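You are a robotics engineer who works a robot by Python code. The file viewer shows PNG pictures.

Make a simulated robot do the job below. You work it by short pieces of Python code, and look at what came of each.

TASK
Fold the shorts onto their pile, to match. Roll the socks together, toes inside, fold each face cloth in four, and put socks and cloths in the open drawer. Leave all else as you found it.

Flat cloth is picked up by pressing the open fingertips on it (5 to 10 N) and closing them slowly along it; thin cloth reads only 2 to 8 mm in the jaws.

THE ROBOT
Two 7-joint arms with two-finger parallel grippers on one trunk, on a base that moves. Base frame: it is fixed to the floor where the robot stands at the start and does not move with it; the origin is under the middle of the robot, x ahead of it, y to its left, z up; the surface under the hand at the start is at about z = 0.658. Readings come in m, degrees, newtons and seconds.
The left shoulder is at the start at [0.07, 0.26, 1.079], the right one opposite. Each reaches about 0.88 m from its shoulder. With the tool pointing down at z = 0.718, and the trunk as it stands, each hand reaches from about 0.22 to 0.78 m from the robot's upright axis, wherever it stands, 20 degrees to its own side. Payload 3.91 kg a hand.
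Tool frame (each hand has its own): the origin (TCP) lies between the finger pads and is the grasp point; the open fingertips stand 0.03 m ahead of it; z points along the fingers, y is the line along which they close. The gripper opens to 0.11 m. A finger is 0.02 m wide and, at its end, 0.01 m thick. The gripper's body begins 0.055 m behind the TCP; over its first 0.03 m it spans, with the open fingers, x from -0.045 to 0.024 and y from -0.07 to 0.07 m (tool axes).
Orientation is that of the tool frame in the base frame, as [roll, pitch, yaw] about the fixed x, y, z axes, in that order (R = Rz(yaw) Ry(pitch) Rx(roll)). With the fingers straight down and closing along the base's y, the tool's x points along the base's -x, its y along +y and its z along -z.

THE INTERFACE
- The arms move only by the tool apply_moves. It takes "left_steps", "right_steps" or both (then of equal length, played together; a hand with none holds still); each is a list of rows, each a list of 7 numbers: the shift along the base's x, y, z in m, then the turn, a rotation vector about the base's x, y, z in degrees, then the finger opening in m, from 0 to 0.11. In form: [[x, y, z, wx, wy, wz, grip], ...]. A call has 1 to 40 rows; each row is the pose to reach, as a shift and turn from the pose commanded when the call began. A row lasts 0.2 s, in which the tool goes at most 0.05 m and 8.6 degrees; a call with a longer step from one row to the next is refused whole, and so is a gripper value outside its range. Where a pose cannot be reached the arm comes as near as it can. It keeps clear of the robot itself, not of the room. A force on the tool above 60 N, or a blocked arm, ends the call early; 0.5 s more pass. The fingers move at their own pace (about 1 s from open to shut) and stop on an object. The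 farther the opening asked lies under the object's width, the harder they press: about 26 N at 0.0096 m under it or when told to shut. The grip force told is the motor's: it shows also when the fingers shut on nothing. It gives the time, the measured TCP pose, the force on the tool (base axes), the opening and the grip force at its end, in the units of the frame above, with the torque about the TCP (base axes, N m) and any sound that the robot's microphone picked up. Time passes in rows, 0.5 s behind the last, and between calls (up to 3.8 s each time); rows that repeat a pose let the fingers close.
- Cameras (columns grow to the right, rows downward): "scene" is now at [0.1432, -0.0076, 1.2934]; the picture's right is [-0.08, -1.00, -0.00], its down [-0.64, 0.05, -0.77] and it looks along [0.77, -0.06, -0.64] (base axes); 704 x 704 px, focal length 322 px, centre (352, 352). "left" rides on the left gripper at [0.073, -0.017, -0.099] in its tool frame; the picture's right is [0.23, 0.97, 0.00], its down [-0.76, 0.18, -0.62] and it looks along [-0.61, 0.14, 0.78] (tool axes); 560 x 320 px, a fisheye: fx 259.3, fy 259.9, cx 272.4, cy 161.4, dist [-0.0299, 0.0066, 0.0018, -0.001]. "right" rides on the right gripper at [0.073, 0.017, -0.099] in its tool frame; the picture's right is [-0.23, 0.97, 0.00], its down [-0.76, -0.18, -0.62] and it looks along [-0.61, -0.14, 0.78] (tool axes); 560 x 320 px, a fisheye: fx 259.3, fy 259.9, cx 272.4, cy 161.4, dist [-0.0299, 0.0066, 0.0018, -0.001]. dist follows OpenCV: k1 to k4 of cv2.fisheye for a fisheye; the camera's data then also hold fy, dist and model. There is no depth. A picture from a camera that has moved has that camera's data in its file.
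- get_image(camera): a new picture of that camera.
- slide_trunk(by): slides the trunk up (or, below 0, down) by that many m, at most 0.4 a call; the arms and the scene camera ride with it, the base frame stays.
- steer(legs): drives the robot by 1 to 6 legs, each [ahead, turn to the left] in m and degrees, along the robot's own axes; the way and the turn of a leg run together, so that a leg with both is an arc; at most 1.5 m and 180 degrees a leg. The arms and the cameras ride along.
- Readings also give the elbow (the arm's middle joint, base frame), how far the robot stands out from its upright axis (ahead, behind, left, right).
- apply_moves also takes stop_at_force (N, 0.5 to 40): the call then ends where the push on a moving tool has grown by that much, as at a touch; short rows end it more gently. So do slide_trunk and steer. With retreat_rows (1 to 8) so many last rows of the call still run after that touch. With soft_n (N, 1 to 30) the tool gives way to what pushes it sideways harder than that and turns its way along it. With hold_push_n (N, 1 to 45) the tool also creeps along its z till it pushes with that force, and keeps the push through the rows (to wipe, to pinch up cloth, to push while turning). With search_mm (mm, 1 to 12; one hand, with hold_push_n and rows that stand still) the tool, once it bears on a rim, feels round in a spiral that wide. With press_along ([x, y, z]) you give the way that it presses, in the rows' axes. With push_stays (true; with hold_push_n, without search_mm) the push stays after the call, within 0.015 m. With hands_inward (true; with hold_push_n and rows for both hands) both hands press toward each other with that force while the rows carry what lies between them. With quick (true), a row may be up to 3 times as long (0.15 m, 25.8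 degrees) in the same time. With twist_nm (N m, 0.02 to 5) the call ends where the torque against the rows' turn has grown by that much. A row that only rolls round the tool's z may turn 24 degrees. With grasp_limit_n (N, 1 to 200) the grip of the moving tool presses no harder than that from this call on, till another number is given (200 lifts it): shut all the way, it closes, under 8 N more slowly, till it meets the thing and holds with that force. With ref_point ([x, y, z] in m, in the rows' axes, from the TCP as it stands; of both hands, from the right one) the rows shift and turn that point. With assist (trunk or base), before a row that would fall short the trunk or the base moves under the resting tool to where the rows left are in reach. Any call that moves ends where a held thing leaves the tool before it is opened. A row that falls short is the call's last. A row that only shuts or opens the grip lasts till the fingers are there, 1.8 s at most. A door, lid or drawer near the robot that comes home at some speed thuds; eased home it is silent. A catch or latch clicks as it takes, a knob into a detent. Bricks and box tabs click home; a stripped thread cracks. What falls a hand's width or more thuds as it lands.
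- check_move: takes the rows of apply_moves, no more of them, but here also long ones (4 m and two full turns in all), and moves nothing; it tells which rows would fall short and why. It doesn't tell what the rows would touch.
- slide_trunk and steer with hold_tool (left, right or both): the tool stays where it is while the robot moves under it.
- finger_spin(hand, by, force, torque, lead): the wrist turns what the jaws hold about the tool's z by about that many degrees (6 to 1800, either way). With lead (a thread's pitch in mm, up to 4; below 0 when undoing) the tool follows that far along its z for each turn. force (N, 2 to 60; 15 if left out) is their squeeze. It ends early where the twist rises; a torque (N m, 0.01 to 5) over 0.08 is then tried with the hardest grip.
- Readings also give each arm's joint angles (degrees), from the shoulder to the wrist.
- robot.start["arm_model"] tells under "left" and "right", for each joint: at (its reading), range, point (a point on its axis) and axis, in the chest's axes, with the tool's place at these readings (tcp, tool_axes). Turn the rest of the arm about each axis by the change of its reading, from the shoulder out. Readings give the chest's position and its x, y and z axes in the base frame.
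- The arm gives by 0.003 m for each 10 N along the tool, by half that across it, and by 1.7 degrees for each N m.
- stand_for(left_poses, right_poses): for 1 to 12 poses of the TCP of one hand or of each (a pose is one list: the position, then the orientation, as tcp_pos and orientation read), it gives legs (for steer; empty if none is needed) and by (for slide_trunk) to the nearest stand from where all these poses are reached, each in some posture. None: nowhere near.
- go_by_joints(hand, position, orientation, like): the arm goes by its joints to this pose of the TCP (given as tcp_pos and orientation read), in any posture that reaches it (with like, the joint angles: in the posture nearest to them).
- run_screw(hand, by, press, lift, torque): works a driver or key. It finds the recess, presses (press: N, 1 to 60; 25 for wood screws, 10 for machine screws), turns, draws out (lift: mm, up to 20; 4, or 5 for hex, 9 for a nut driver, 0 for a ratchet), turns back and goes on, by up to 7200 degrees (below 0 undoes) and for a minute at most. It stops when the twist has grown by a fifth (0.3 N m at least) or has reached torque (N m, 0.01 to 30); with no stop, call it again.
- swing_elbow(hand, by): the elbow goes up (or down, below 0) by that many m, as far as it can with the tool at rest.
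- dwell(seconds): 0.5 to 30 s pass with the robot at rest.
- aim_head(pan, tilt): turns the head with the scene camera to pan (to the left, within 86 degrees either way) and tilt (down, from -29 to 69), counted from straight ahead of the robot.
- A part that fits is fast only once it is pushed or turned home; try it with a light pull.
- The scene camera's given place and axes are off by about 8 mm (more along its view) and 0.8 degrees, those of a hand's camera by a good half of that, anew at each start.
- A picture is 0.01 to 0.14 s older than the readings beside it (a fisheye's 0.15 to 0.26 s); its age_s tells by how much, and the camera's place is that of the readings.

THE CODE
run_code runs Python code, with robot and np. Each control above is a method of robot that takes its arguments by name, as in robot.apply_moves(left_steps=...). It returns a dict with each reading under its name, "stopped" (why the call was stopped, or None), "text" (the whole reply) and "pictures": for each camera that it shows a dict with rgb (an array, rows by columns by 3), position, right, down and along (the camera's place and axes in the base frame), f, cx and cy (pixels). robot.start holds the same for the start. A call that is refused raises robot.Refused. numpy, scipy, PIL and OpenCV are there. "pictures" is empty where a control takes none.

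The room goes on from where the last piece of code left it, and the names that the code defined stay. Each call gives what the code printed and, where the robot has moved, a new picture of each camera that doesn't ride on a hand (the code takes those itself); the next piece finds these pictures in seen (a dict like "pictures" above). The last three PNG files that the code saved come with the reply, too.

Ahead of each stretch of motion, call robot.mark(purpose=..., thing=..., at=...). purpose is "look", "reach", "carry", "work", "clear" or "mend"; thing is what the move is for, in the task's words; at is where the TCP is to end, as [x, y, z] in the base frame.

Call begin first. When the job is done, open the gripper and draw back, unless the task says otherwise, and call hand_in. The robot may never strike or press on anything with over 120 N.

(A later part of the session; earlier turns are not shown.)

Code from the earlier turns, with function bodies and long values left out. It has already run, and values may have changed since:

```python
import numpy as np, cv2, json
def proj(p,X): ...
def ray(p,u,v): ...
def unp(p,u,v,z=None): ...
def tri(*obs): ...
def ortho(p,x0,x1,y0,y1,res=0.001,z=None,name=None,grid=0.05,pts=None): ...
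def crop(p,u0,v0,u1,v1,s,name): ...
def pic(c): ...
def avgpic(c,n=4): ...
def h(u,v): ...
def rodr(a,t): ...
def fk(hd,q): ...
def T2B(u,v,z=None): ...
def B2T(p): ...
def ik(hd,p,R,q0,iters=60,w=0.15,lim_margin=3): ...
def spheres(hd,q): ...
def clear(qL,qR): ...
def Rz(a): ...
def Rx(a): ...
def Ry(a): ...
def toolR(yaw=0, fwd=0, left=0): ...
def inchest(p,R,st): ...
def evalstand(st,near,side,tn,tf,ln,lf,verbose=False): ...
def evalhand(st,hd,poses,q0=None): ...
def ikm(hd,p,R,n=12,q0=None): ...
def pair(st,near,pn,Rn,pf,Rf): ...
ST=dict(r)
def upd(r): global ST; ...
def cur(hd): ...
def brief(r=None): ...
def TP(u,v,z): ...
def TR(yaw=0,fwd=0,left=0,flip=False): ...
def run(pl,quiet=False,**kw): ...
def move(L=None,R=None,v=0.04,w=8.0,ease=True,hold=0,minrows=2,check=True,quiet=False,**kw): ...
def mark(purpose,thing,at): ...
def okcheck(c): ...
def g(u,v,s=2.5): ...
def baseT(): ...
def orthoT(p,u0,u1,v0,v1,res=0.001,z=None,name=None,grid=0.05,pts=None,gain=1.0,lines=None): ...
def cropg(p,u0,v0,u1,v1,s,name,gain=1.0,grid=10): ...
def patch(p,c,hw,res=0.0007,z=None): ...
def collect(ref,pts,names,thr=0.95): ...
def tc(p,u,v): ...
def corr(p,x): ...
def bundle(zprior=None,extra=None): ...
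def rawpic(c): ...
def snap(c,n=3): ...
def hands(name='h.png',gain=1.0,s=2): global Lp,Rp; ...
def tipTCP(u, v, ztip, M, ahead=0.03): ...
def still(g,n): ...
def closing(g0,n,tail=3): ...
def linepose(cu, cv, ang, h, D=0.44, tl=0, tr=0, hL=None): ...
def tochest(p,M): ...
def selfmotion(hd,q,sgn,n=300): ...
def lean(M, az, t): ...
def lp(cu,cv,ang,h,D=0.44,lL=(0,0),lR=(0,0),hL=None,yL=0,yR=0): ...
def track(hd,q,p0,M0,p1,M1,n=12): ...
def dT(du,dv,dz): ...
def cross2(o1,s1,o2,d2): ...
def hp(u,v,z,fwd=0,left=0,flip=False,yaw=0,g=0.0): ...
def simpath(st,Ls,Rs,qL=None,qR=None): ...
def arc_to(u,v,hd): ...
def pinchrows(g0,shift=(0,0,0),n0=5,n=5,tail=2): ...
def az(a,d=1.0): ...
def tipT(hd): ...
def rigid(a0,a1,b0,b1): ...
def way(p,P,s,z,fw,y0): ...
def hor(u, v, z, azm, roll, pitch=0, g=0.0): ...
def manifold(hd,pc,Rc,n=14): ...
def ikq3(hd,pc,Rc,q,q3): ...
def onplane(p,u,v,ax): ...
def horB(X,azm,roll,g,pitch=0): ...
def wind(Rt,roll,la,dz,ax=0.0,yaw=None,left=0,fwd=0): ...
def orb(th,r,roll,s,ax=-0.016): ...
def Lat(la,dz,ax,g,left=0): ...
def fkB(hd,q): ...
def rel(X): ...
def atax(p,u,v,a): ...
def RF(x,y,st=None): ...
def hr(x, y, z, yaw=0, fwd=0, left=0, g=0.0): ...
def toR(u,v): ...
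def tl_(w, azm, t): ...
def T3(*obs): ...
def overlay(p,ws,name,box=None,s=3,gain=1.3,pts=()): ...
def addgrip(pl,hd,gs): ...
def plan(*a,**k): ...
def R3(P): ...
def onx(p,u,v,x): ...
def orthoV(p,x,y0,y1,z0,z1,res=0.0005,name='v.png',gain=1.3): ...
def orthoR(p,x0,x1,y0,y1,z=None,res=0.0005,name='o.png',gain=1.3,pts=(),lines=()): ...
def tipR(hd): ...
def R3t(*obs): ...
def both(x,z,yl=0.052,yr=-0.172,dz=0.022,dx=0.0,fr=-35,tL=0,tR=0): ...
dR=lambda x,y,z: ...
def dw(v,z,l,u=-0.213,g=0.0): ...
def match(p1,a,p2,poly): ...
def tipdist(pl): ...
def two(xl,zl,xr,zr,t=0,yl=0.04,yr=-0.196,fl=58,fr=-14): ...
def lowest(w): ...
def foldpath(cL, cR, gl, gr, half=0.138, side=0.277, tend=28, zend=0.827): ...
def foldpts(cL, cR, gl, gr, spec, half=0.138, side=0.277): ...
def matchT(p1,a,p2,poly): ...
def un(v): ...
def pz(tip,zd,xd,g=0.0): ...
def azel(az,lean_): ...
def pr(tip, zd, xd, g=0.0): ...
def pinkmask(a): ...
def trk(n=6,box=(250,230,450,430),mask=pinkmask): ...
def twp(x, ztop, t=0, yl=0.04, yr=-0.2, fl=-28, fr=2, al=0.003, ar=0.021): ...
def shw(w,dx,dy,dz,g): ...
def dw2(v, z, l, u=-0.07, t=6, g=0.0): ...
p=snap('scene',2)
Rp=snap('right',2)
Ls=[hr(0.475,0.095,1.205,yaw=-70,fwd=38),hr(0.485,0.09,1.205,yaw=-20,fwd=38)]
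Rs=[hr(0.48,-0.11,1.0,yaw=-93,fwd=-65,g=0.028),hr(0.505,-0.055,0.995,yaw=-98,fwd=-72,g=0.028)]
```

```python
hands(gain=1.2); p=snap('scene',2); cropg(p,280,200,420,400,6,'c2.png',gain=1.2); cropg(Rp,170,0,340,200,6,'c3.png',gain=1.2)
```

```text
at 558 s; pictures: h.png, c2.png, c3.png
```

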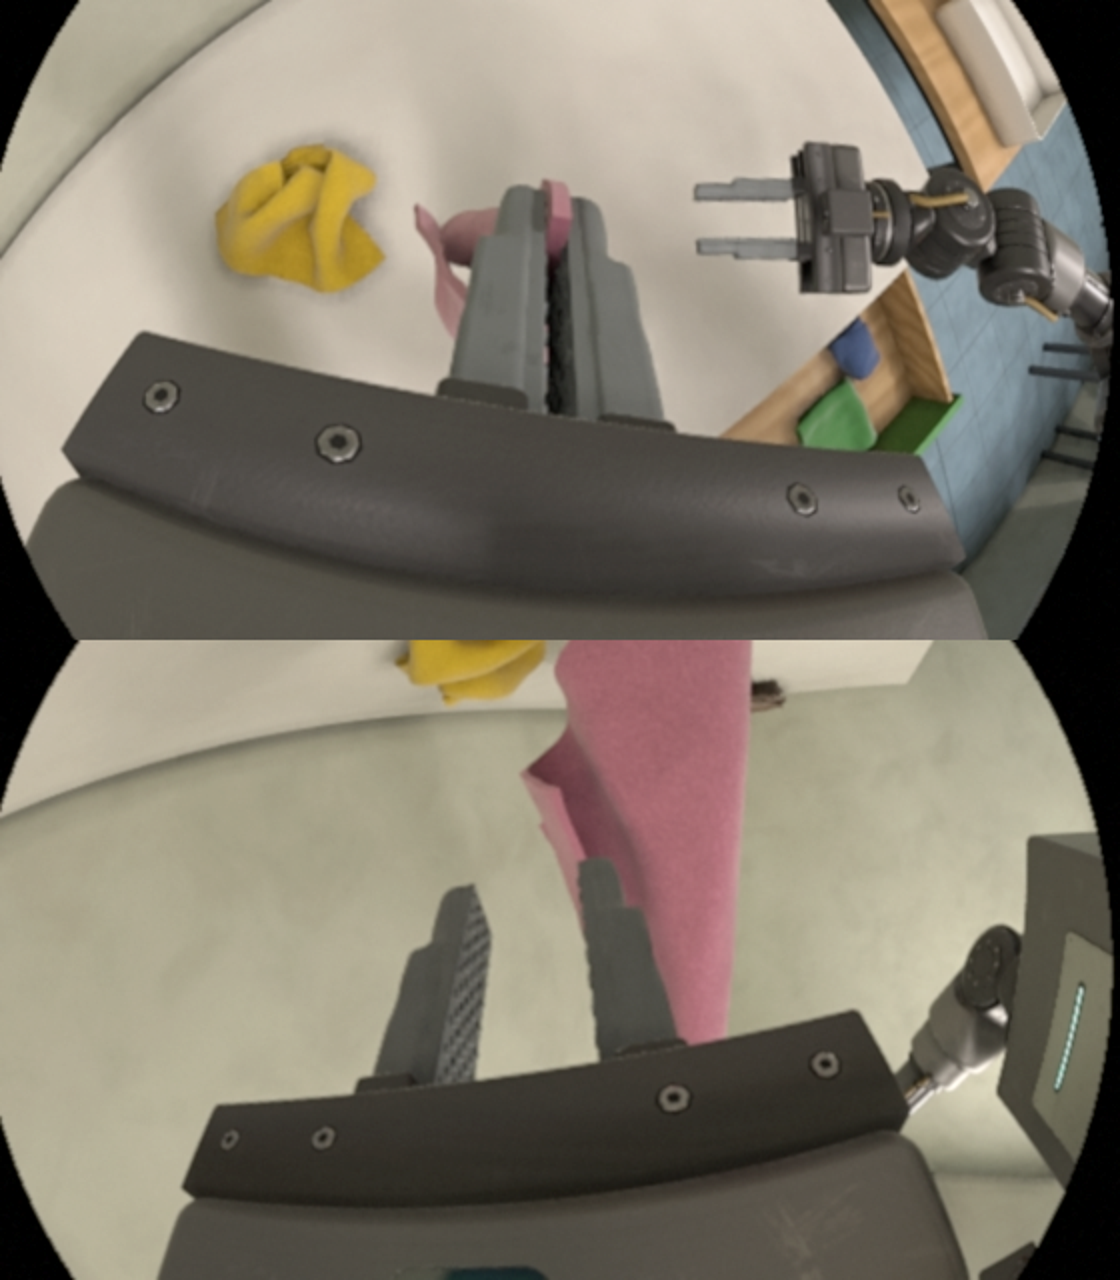

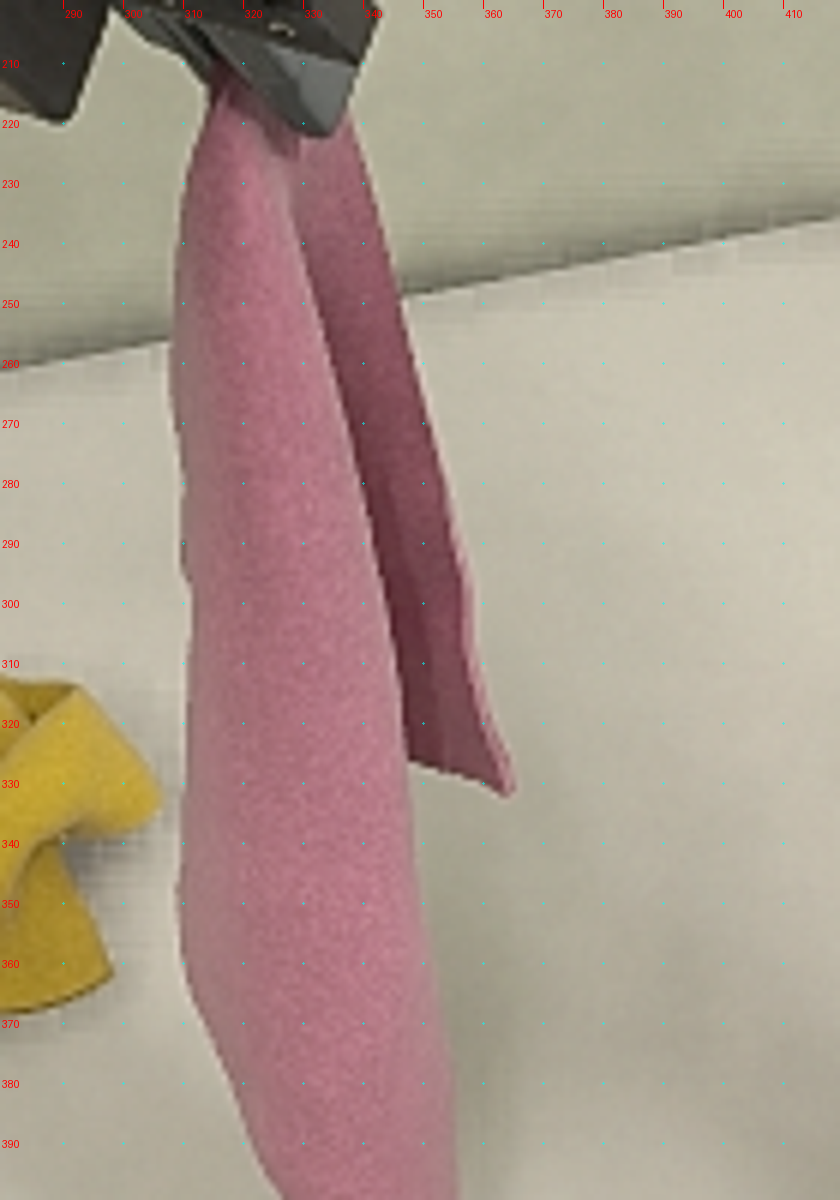

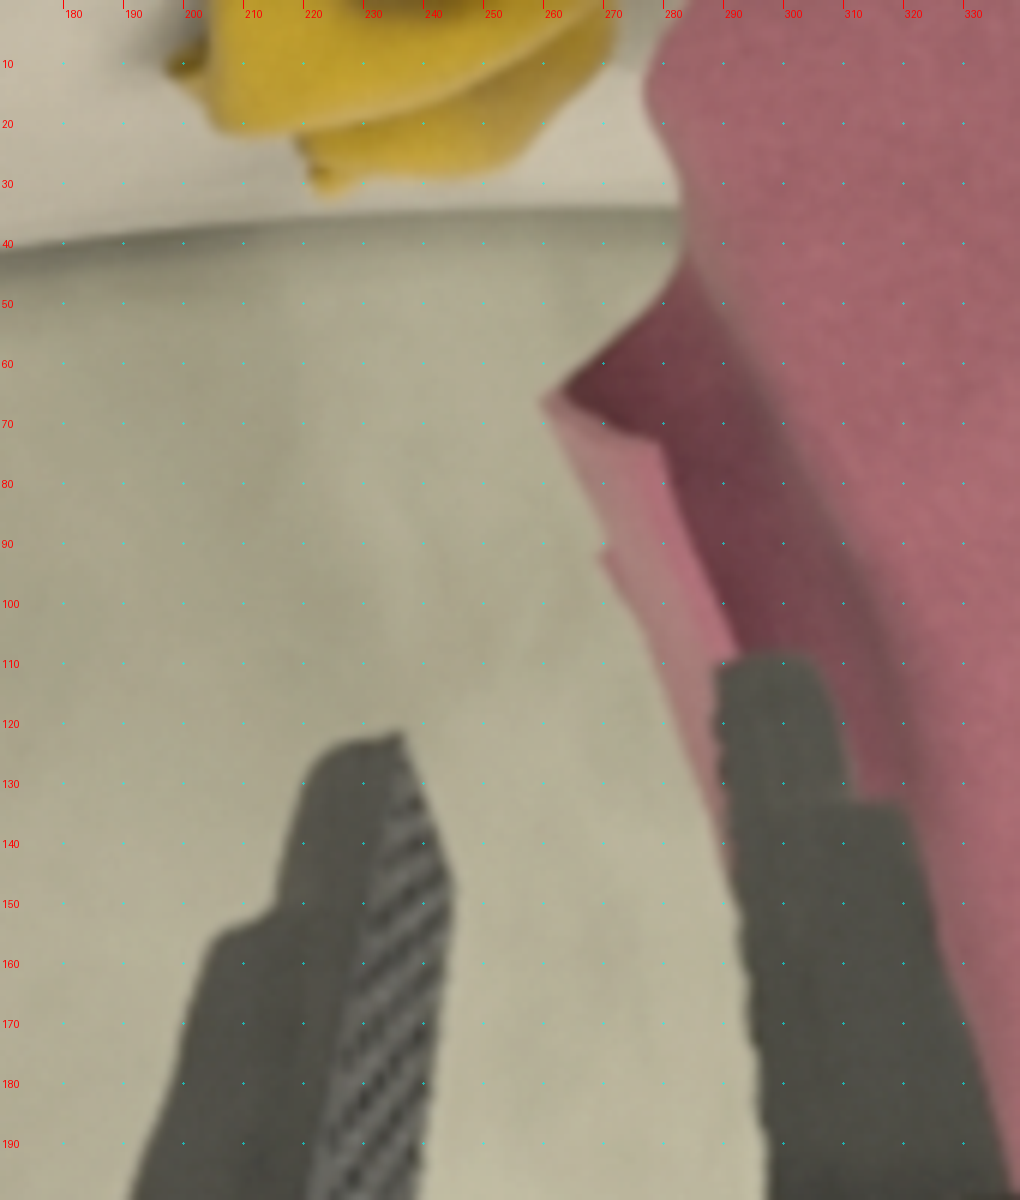

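```python
D=R3t((p,364.5,331.5),(Rp,278,73))
for a in [(361,320),(358,305),(357,290)]: print(match(p,a,Rp,[(278,73),(283,90),(291,110),(300,135)]))
for a in [(357,328.5),(349,326)]: print(match(p,a,Rp,[(278,73),(270,70),(261,66)]))
eA=un([-0.08,0.15,0.98]); eL=un([0.26,0.95,-0.14])
G=D+eA*0.018+eL*0.026
pre=pr(G-eL*0.06,eL,-eA,0.028); grip=pr(G,eL,-eA,0.028)
mark('reach','pink face cloth',grip[0])
r=move(R=[pre],v=0.025,quiet=True)
```

```text
[0.5094 0.0447 0.9642] [0.0018 0.0018]
(array([0.5044, 0.0508, 1.0022]), 0.0001, array([291., 110.]))
(array([0.5039, 0.0575, 1.0334]), 0.0034, array([300., 135.]))
(array([0.5126, 0.0644, 1.0437]), 0.0143, array([300., 135.]))
(array([0.5268, 0.0601, 0.9525]), 0.0002, array([261.,  66.]))
(array([0.5309, 0.0759, 0.9521]), 0.0005, array([261.,  66.]))
at 559 s; pictures: scene
```

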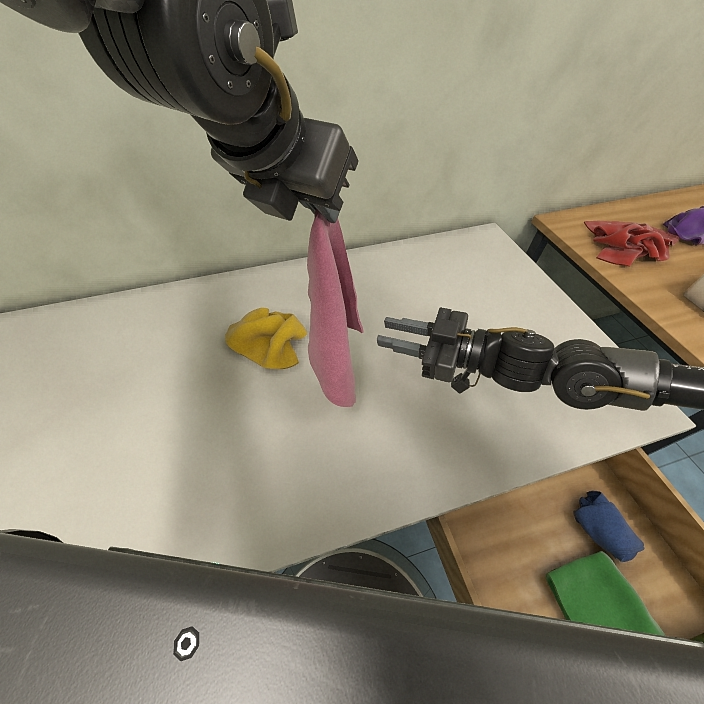

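```python
p=snap('scene',2); Rp=snap('right',2)
overlay(p,[grip],'c.png',box=(300,270,420,370),s=9); overlay(Rp,[grip],'c2.png',box=(200,20,340,200),s=7)
```

```text
at 559 s; pictures: c.png, c2.png
```

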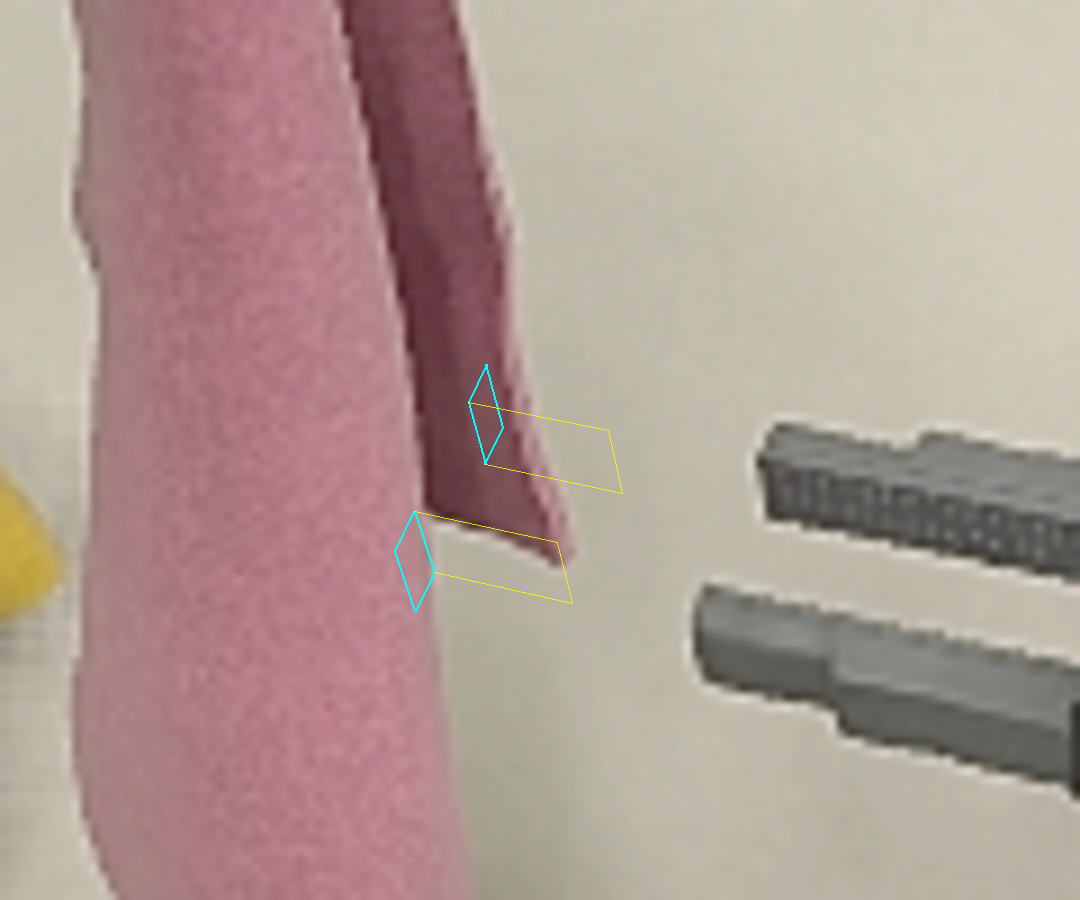

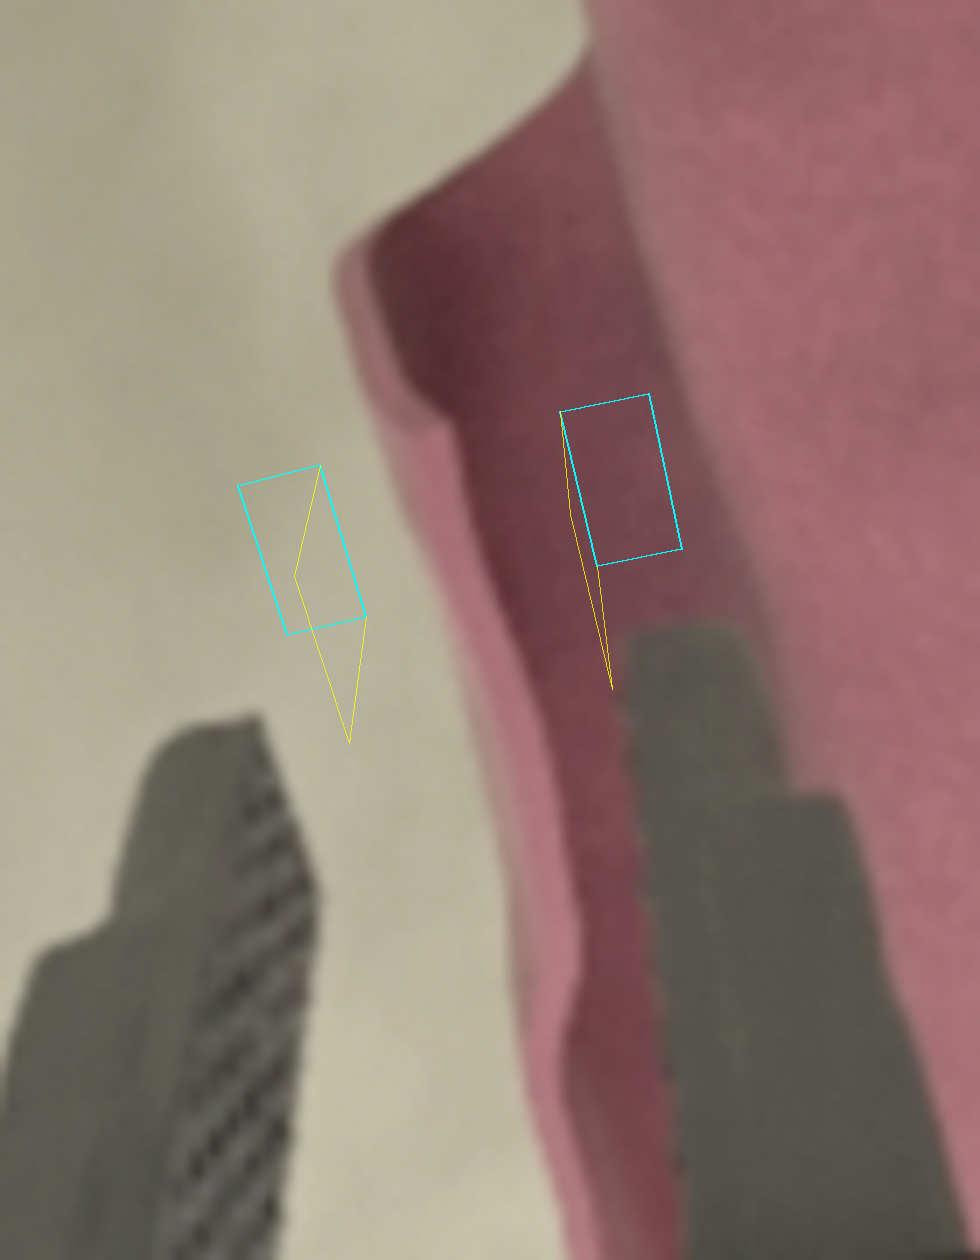

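```python
D=R3t((p,362.5,332),(Rp,261,81))
G=D+eA*0.018+eL*0.026; grip=pr(G,eL,-eA,0.028)
pl=plan(None,[grip],v=0.016); pl=addgrip(pl,'right',[0.0])
r=run(pl); print(tipR('left'),tipR('right'),np.linalg.norm(tipR('left')-tipR('right')))
p=snap('scene',2); hands(gain=1.2); cropg(p,300,270,420,370,8,'c.png',gain=1.2)
```

```text
[0.5096 0.0487 0.9633] [0.0011 0.0011]
t 562.3 stopped: None | base T [-0.187  0.797] -24.9 chest z 1.2275 out [0.55, 0.28, 0.43, 0.5]
  left T [0.2783 0.6878 1.2287] [179.9, -38.3, -54.8] F [-0.1, -0.1, -0.4] w 0.0032 gf 13.2 q [150, 19, -116, 131, -50, 1, 3] elb [0.21 1.01 1.54]
  right T [0.293  0.6264 0.9819] [-141.8, 79.6, -101.9] F [-0.2, 0.5, 0.3] w 0.0032 gf 25.6 q [67, 31, -101, 108, 9, -4, 58] elb [-0.02  0.25  1.09]
  > right joints allow a turn about the tool's z of: [120.0, -240.0]
[0.4856 0.0906 1.2052] [0.5154 0.0761 0.9776] 0.2300001086956265
at 563 s; pictures: scene, h.png, c.png
```

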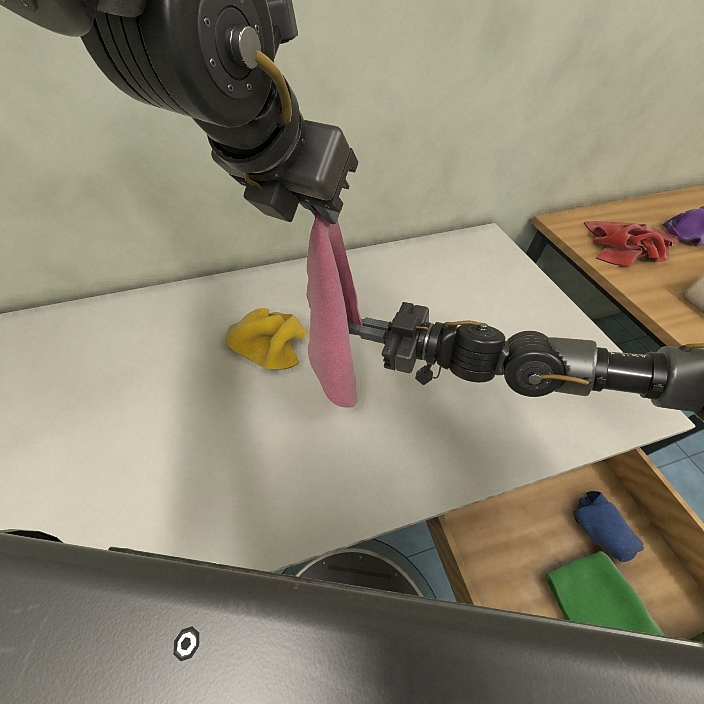

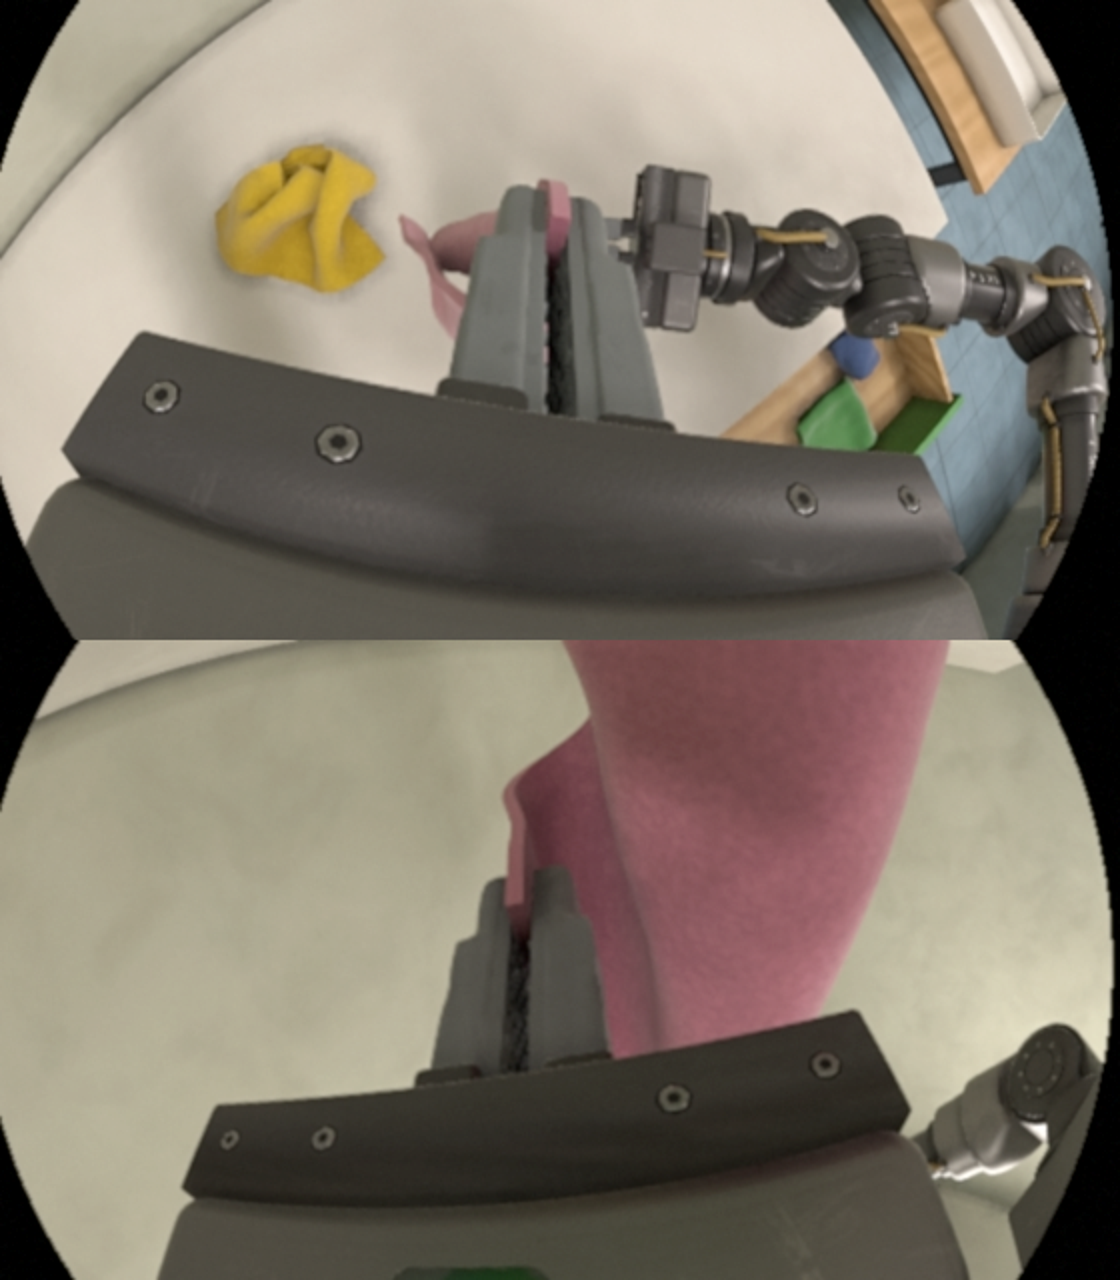

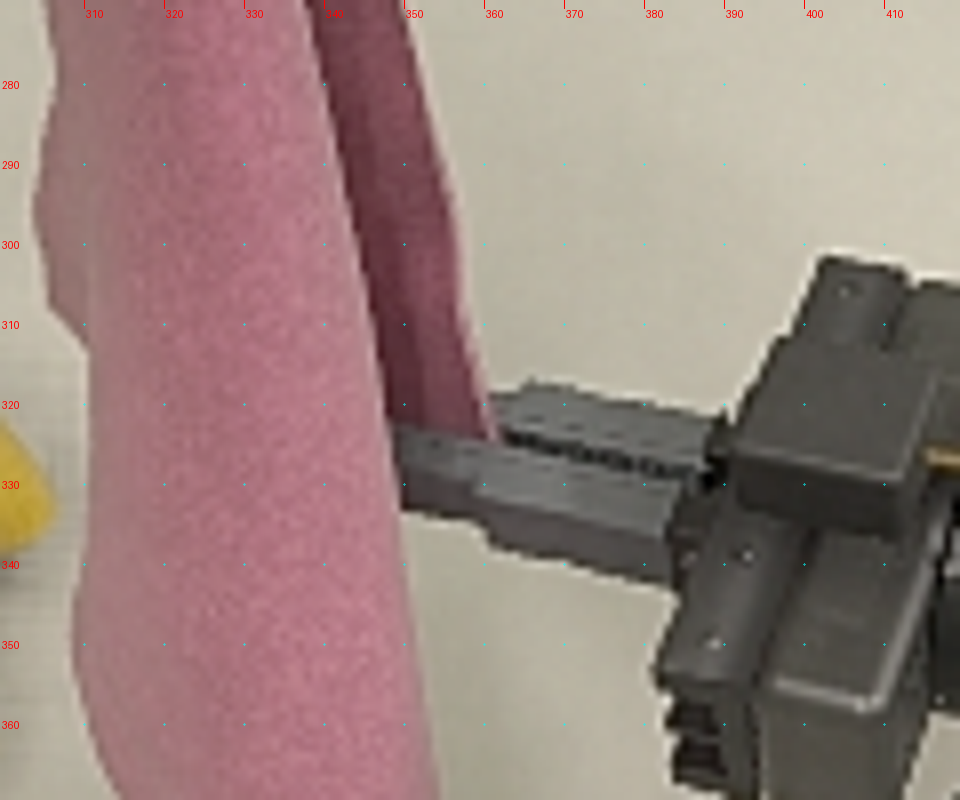

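```python
def twq(x,ztop,t=0,yl=0.03,yr=-0.199,fl=76,fr=0,al=0.016,ar=0.025):
    c,s=np.cos(np.radians(t)),np.sin(np.radians(t))
    return hr(x+al*s,yl,ztop-al*c,yaw=-90,fwd=fl,left=t),hr(x+ar*s,yr,ztop-ar*c,yaw=-90,fwd=fr,left=t)
l,rr=twq(0.457,1.108)
Ls=[hr(0.48,0.085,1.205,yaw=-45,fwd=42),hr(0.468,0.06,1.165,yaw=-72,fwd=56),l]
Rs=[hr(0.495,-0.02,1.012,yaw=-100,fwd=-58),hr(0.473,-0.128,1.05,yaw=-93,fwd=-30),rr]
pl=plan(Ls,Rs,v=0.028,w=7); print(tipdist(pl))
simpath((*baseT(),ST['chest position'][2]),Ls,Rs,np.array(ST['left_joint angles']),np.array(ST['right_joint angles']))
mark('work','pink face cloth',rr[0])
r=move(L=Ls,R=Rs,v=0.028,w=7)
```

```text
[0.227 0.222 0.219 0.219 0.221 0.221 0.22  0.22  0.221 0.222 0.223 0.226
 0.228 0.229]
 l [143, 33, -115, 132, -40, 1, -30] e0.000/0 d0.344 elb[0.25 1.08 1.49] r [90, 41, -104, 118, -20, -1, 83] e0.000/0 d0.409 elb[-0.05  0.2   1.22] [0.192 0.146]
 l [124, 46, -114, 131, -21, 2, -69] e0.000/0 d0.348 elb[0.31 1.13 1.38] r [113, 41, -108, 120, -48, 17, 89] e0.000/0 d0.398 elb[-0.07  0.21  1.34] [0.201 0.215]
 l [97, 47, -115, 121, 3, 15, -101] e0.000/0 d0.396 elb[0.35 1.12 1.25] r [127, 28, -113, 119, -70, 26, 88] e0.000/0 d0.399 elb[-0.04  0.27  1.43] [0.209 0.198]
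t 566.5 stopped: None | base T [-0.187  0.797] -24.9 chest z 1.2277 out [0.51, 0.28, 0.59, 0.49]
  left T [0.2519 0.6582 1.0985] [179.7, -76.0, -124.2] F [-0.2, 0.0, 0.0] w 0.0032 gf 13.2 q [97, 46, -116, 122, 4, 14, -100] elb [0.35 1.12 1.25]
  right T [0.1441 0.4243 1.113 ] [179.8, -0.2, -124.9] F [0.5, 1.4, -0.5] w 0.0035 gf 14.0 q [129, 29, -115, 119, -69, 27, 88] elb [-0.04  0.28  1.43]
  > left joints allow a turn about the tool's z of: [70.0, -270.0]
  > right joints allow a turn about the tool's z of: [80.0, -260.0]
at 567 s; pictures: scene
```

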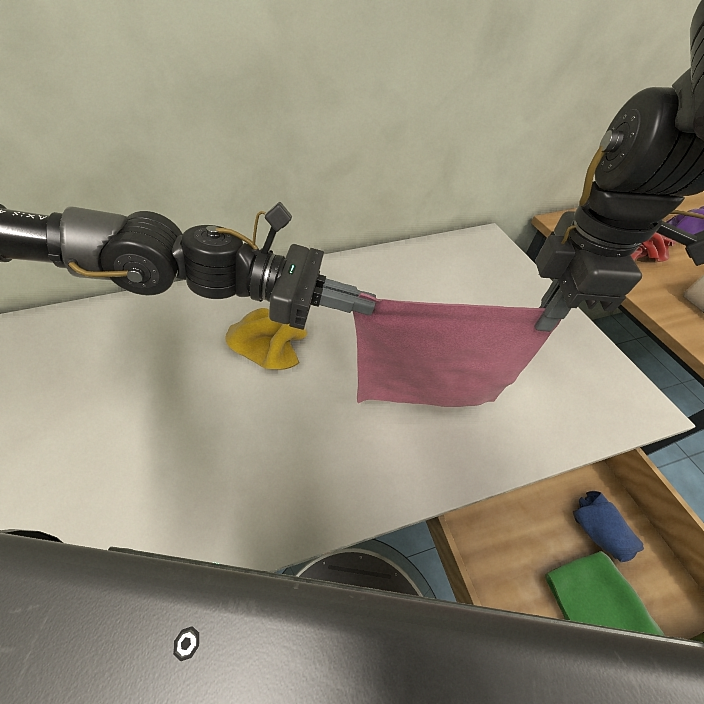

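```python
p=snap('scene',2); orthoV(p,0.457,-0.28,0.12,0.78,1.16,res=0.0004); hands(gain=1.2)
```

```text
at 569 s; pictures: v.png, h.png
```

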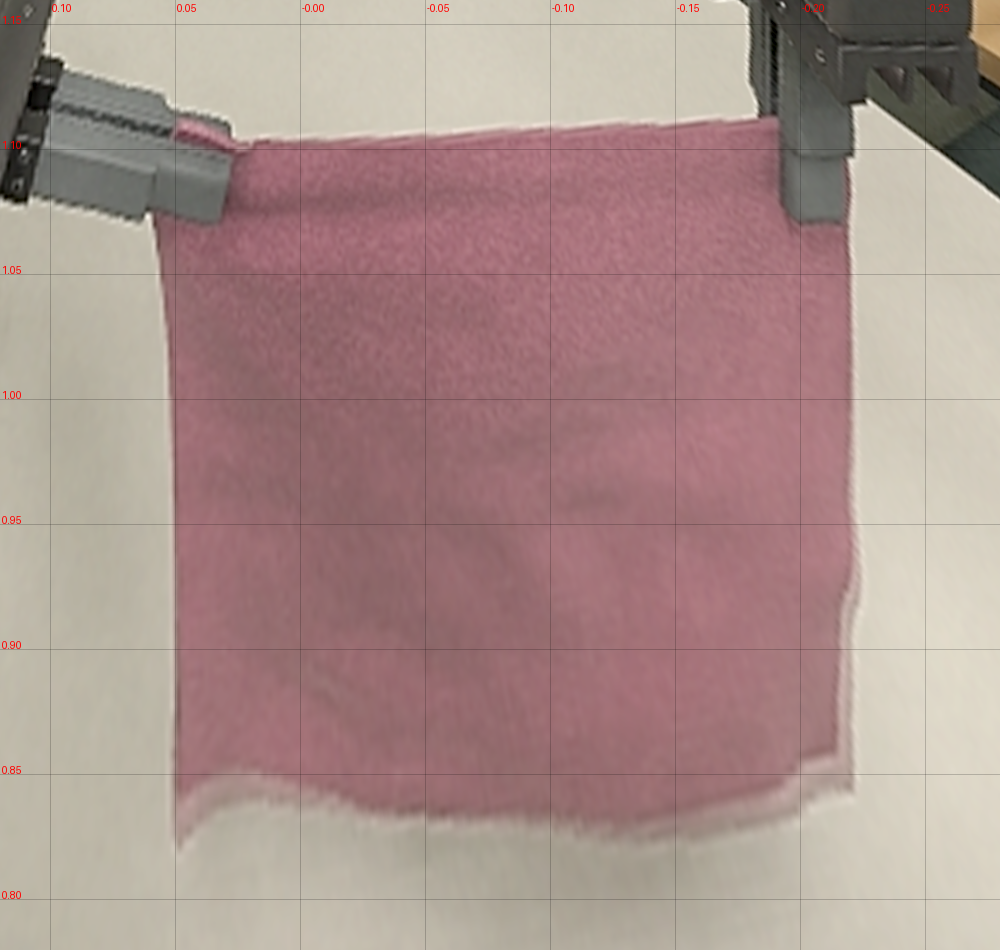

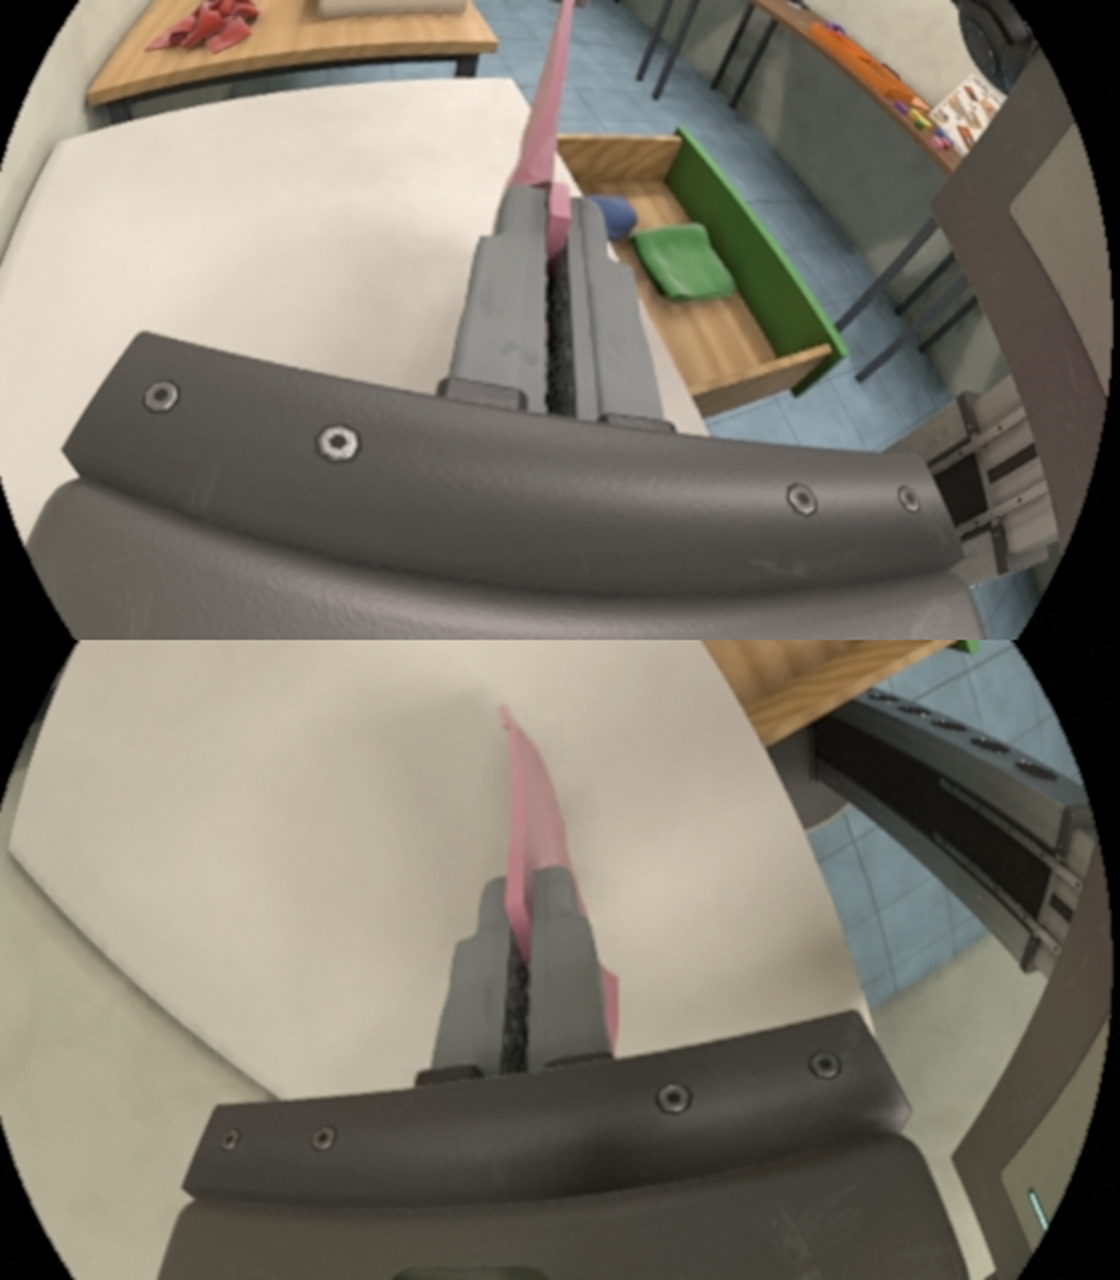

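```python
W=[twq(x,z,t,yl=0.028,fl=74,al=0.012,ar=0.028) for x,z,t in [(0.462,1.092,0),(0.489,1.071,-2),(0.54,1.04,-3),(0.595,0.995,-3),(0.632,0.955,0)]]
mark('work','pink face cloth',W[-1][1][0])
r=move(L=[a for a,b in W],R=[b for a,b in W],v=0.022)
p=snap('scene',3); orthoR(p,0.38,0.72,-0.28,0.12,z=0.803,res=0.0004)
```

```text
t 571.9 stopped: None | base T [-0.187  0.797] -24.9 chest z 1.2275 out [0.69, 0.28, 0.48, 0.41]
  left T [0.4101 0.5821 0.9518] [179.9, -74.1, -125.0] F [-0.2, 0.3, 0.0] w 0.0032 gf 13.9 q [79, 26, -114, 68, 9, 44, -104] elb [0.36 0.99 1.15]
  right T [0.3018 0.3503 0.9566] [179.9, 0.3, -124.7] F [0.3, 1.0, 0.0] w 0.0035 gf 13.5 q [104, 14, -126, 72, -63, 23, 58] elb [0.07 0.32 1.3 ]
  > left joints allow a turn about the tool's z of: [90.0, -340.0]
  > right joints allow a turn about the tool's z of: [120.0, -240.0]
at 572 s; pictures: scene, o.png
```

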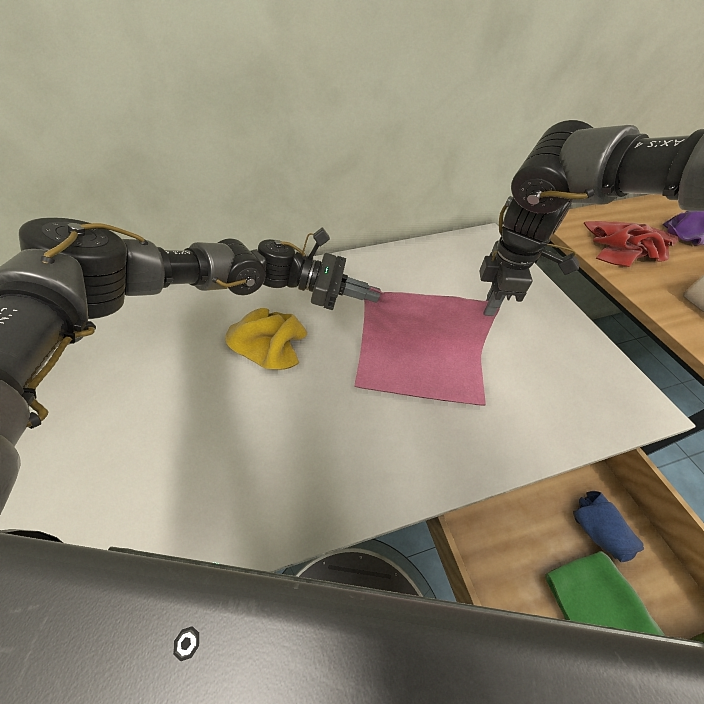

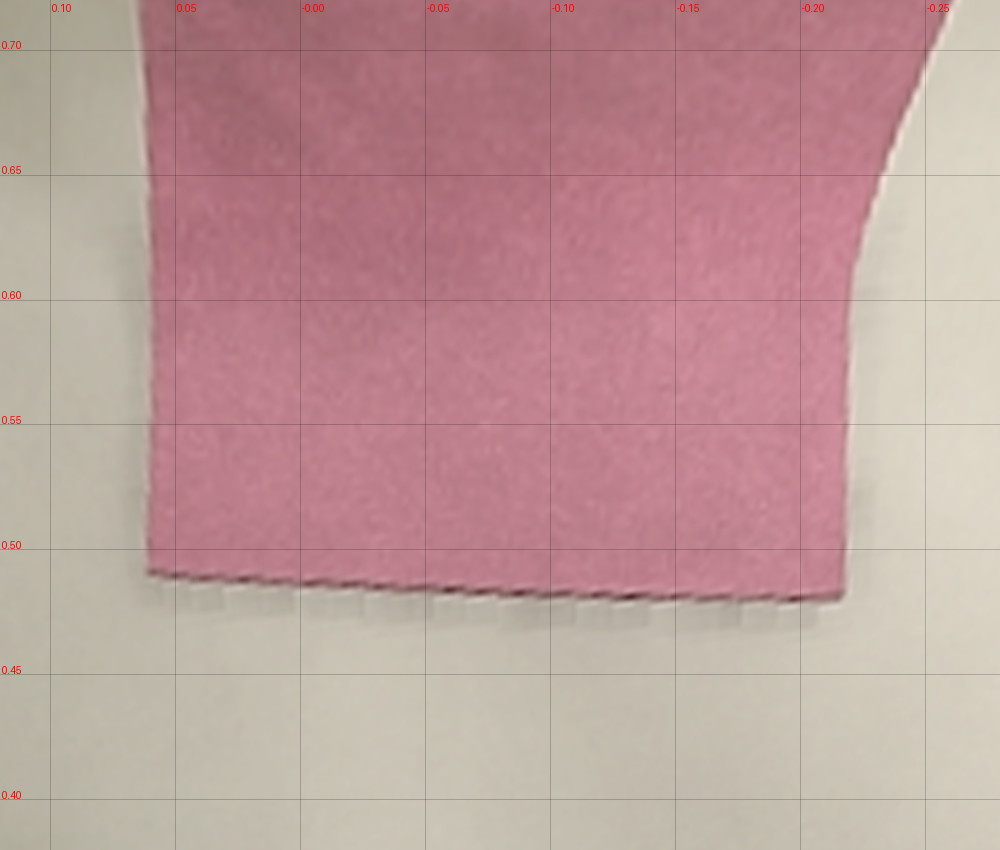

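```python
cL=(0.490,0.0605); cR=(0.480,-0.2165)
gl=(0.014,0.029,-90,74,56); gr=(0.028,0.021,-90,0,0)
spec=[(72,0.90,2),(75,0.77,4),(95,0.72,10),(122,0.74,18),(146,0.78,24)]
Ls,Rs=foldpts(cL,cR,gl,gr,spec)
le,_=foldpts(cL,cR,(0.017,)+gl[1:],gr,[('end',0.830,26)]); _,re=foldpts(cL,cR,gl,(0.028,)+gr[1:],[('end',0.828,28)])
Ls+=le; Rs+=re
print(lowest(Ls[-1]),lowest(Rs[-1]),lowest(Ls[-2]))
pl=plan(Ls,Rs,v=0.018,w=5); print(tipdist(pl))
mark('work','pink face cloth',Rs[-1][0])
r=move(L=Ls,R=Rs,v=0.018,w=5)
p=snap('scene',3); orthoR(p,0.38,0.72,-0.28,0.12,z=0.808,res=0.0004); hands(gain=1.2)
```

```text
(array([0.441, 0.116, 0.826]), np.float64(0.809)) (array([ 0.414, -0.217,  0.87 ]), np.float64(0.87)) (array([0.476, 0.117, 0.855]), np.float64(0.837))
[0.227 0.227 0.228 0.227 0.227 0.227 0.227 0.227 0.227 0.227 0.227 0.227
 0.227 0.227]
t 575.7 stopped: None | base T [-0.187  0.797] -24.9 chest z 1.2262 out [0.55, 0.28, 0.52, 0.47]
  left T [0.2964 0.6331 0.8452] [-139.0, -48.1, -159.6] F [-0.6, -1.1, 0.2] w 0.0032 gf 13.6 q [77, 32, -126, 101, 9, -1, -141] elb [0.36 1.04 1.13]
  right T [0.1859 0.4071 0.8545] [-152.0, -0.2, -126.5] F [1.1, 1.9, -0.2] w 0.0035 gf 13.5 q [93, 24, -126, 119, -59, -42, 92] elb [0.04 0.26 1.23]
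  > left joints allow a turn about the tool's z of: [40.0, -340.0]
  > right joints allow a turn about the tool's z of: [80.0, -270.0]
at 576 s; pictures: scene, o.png, h.png
```

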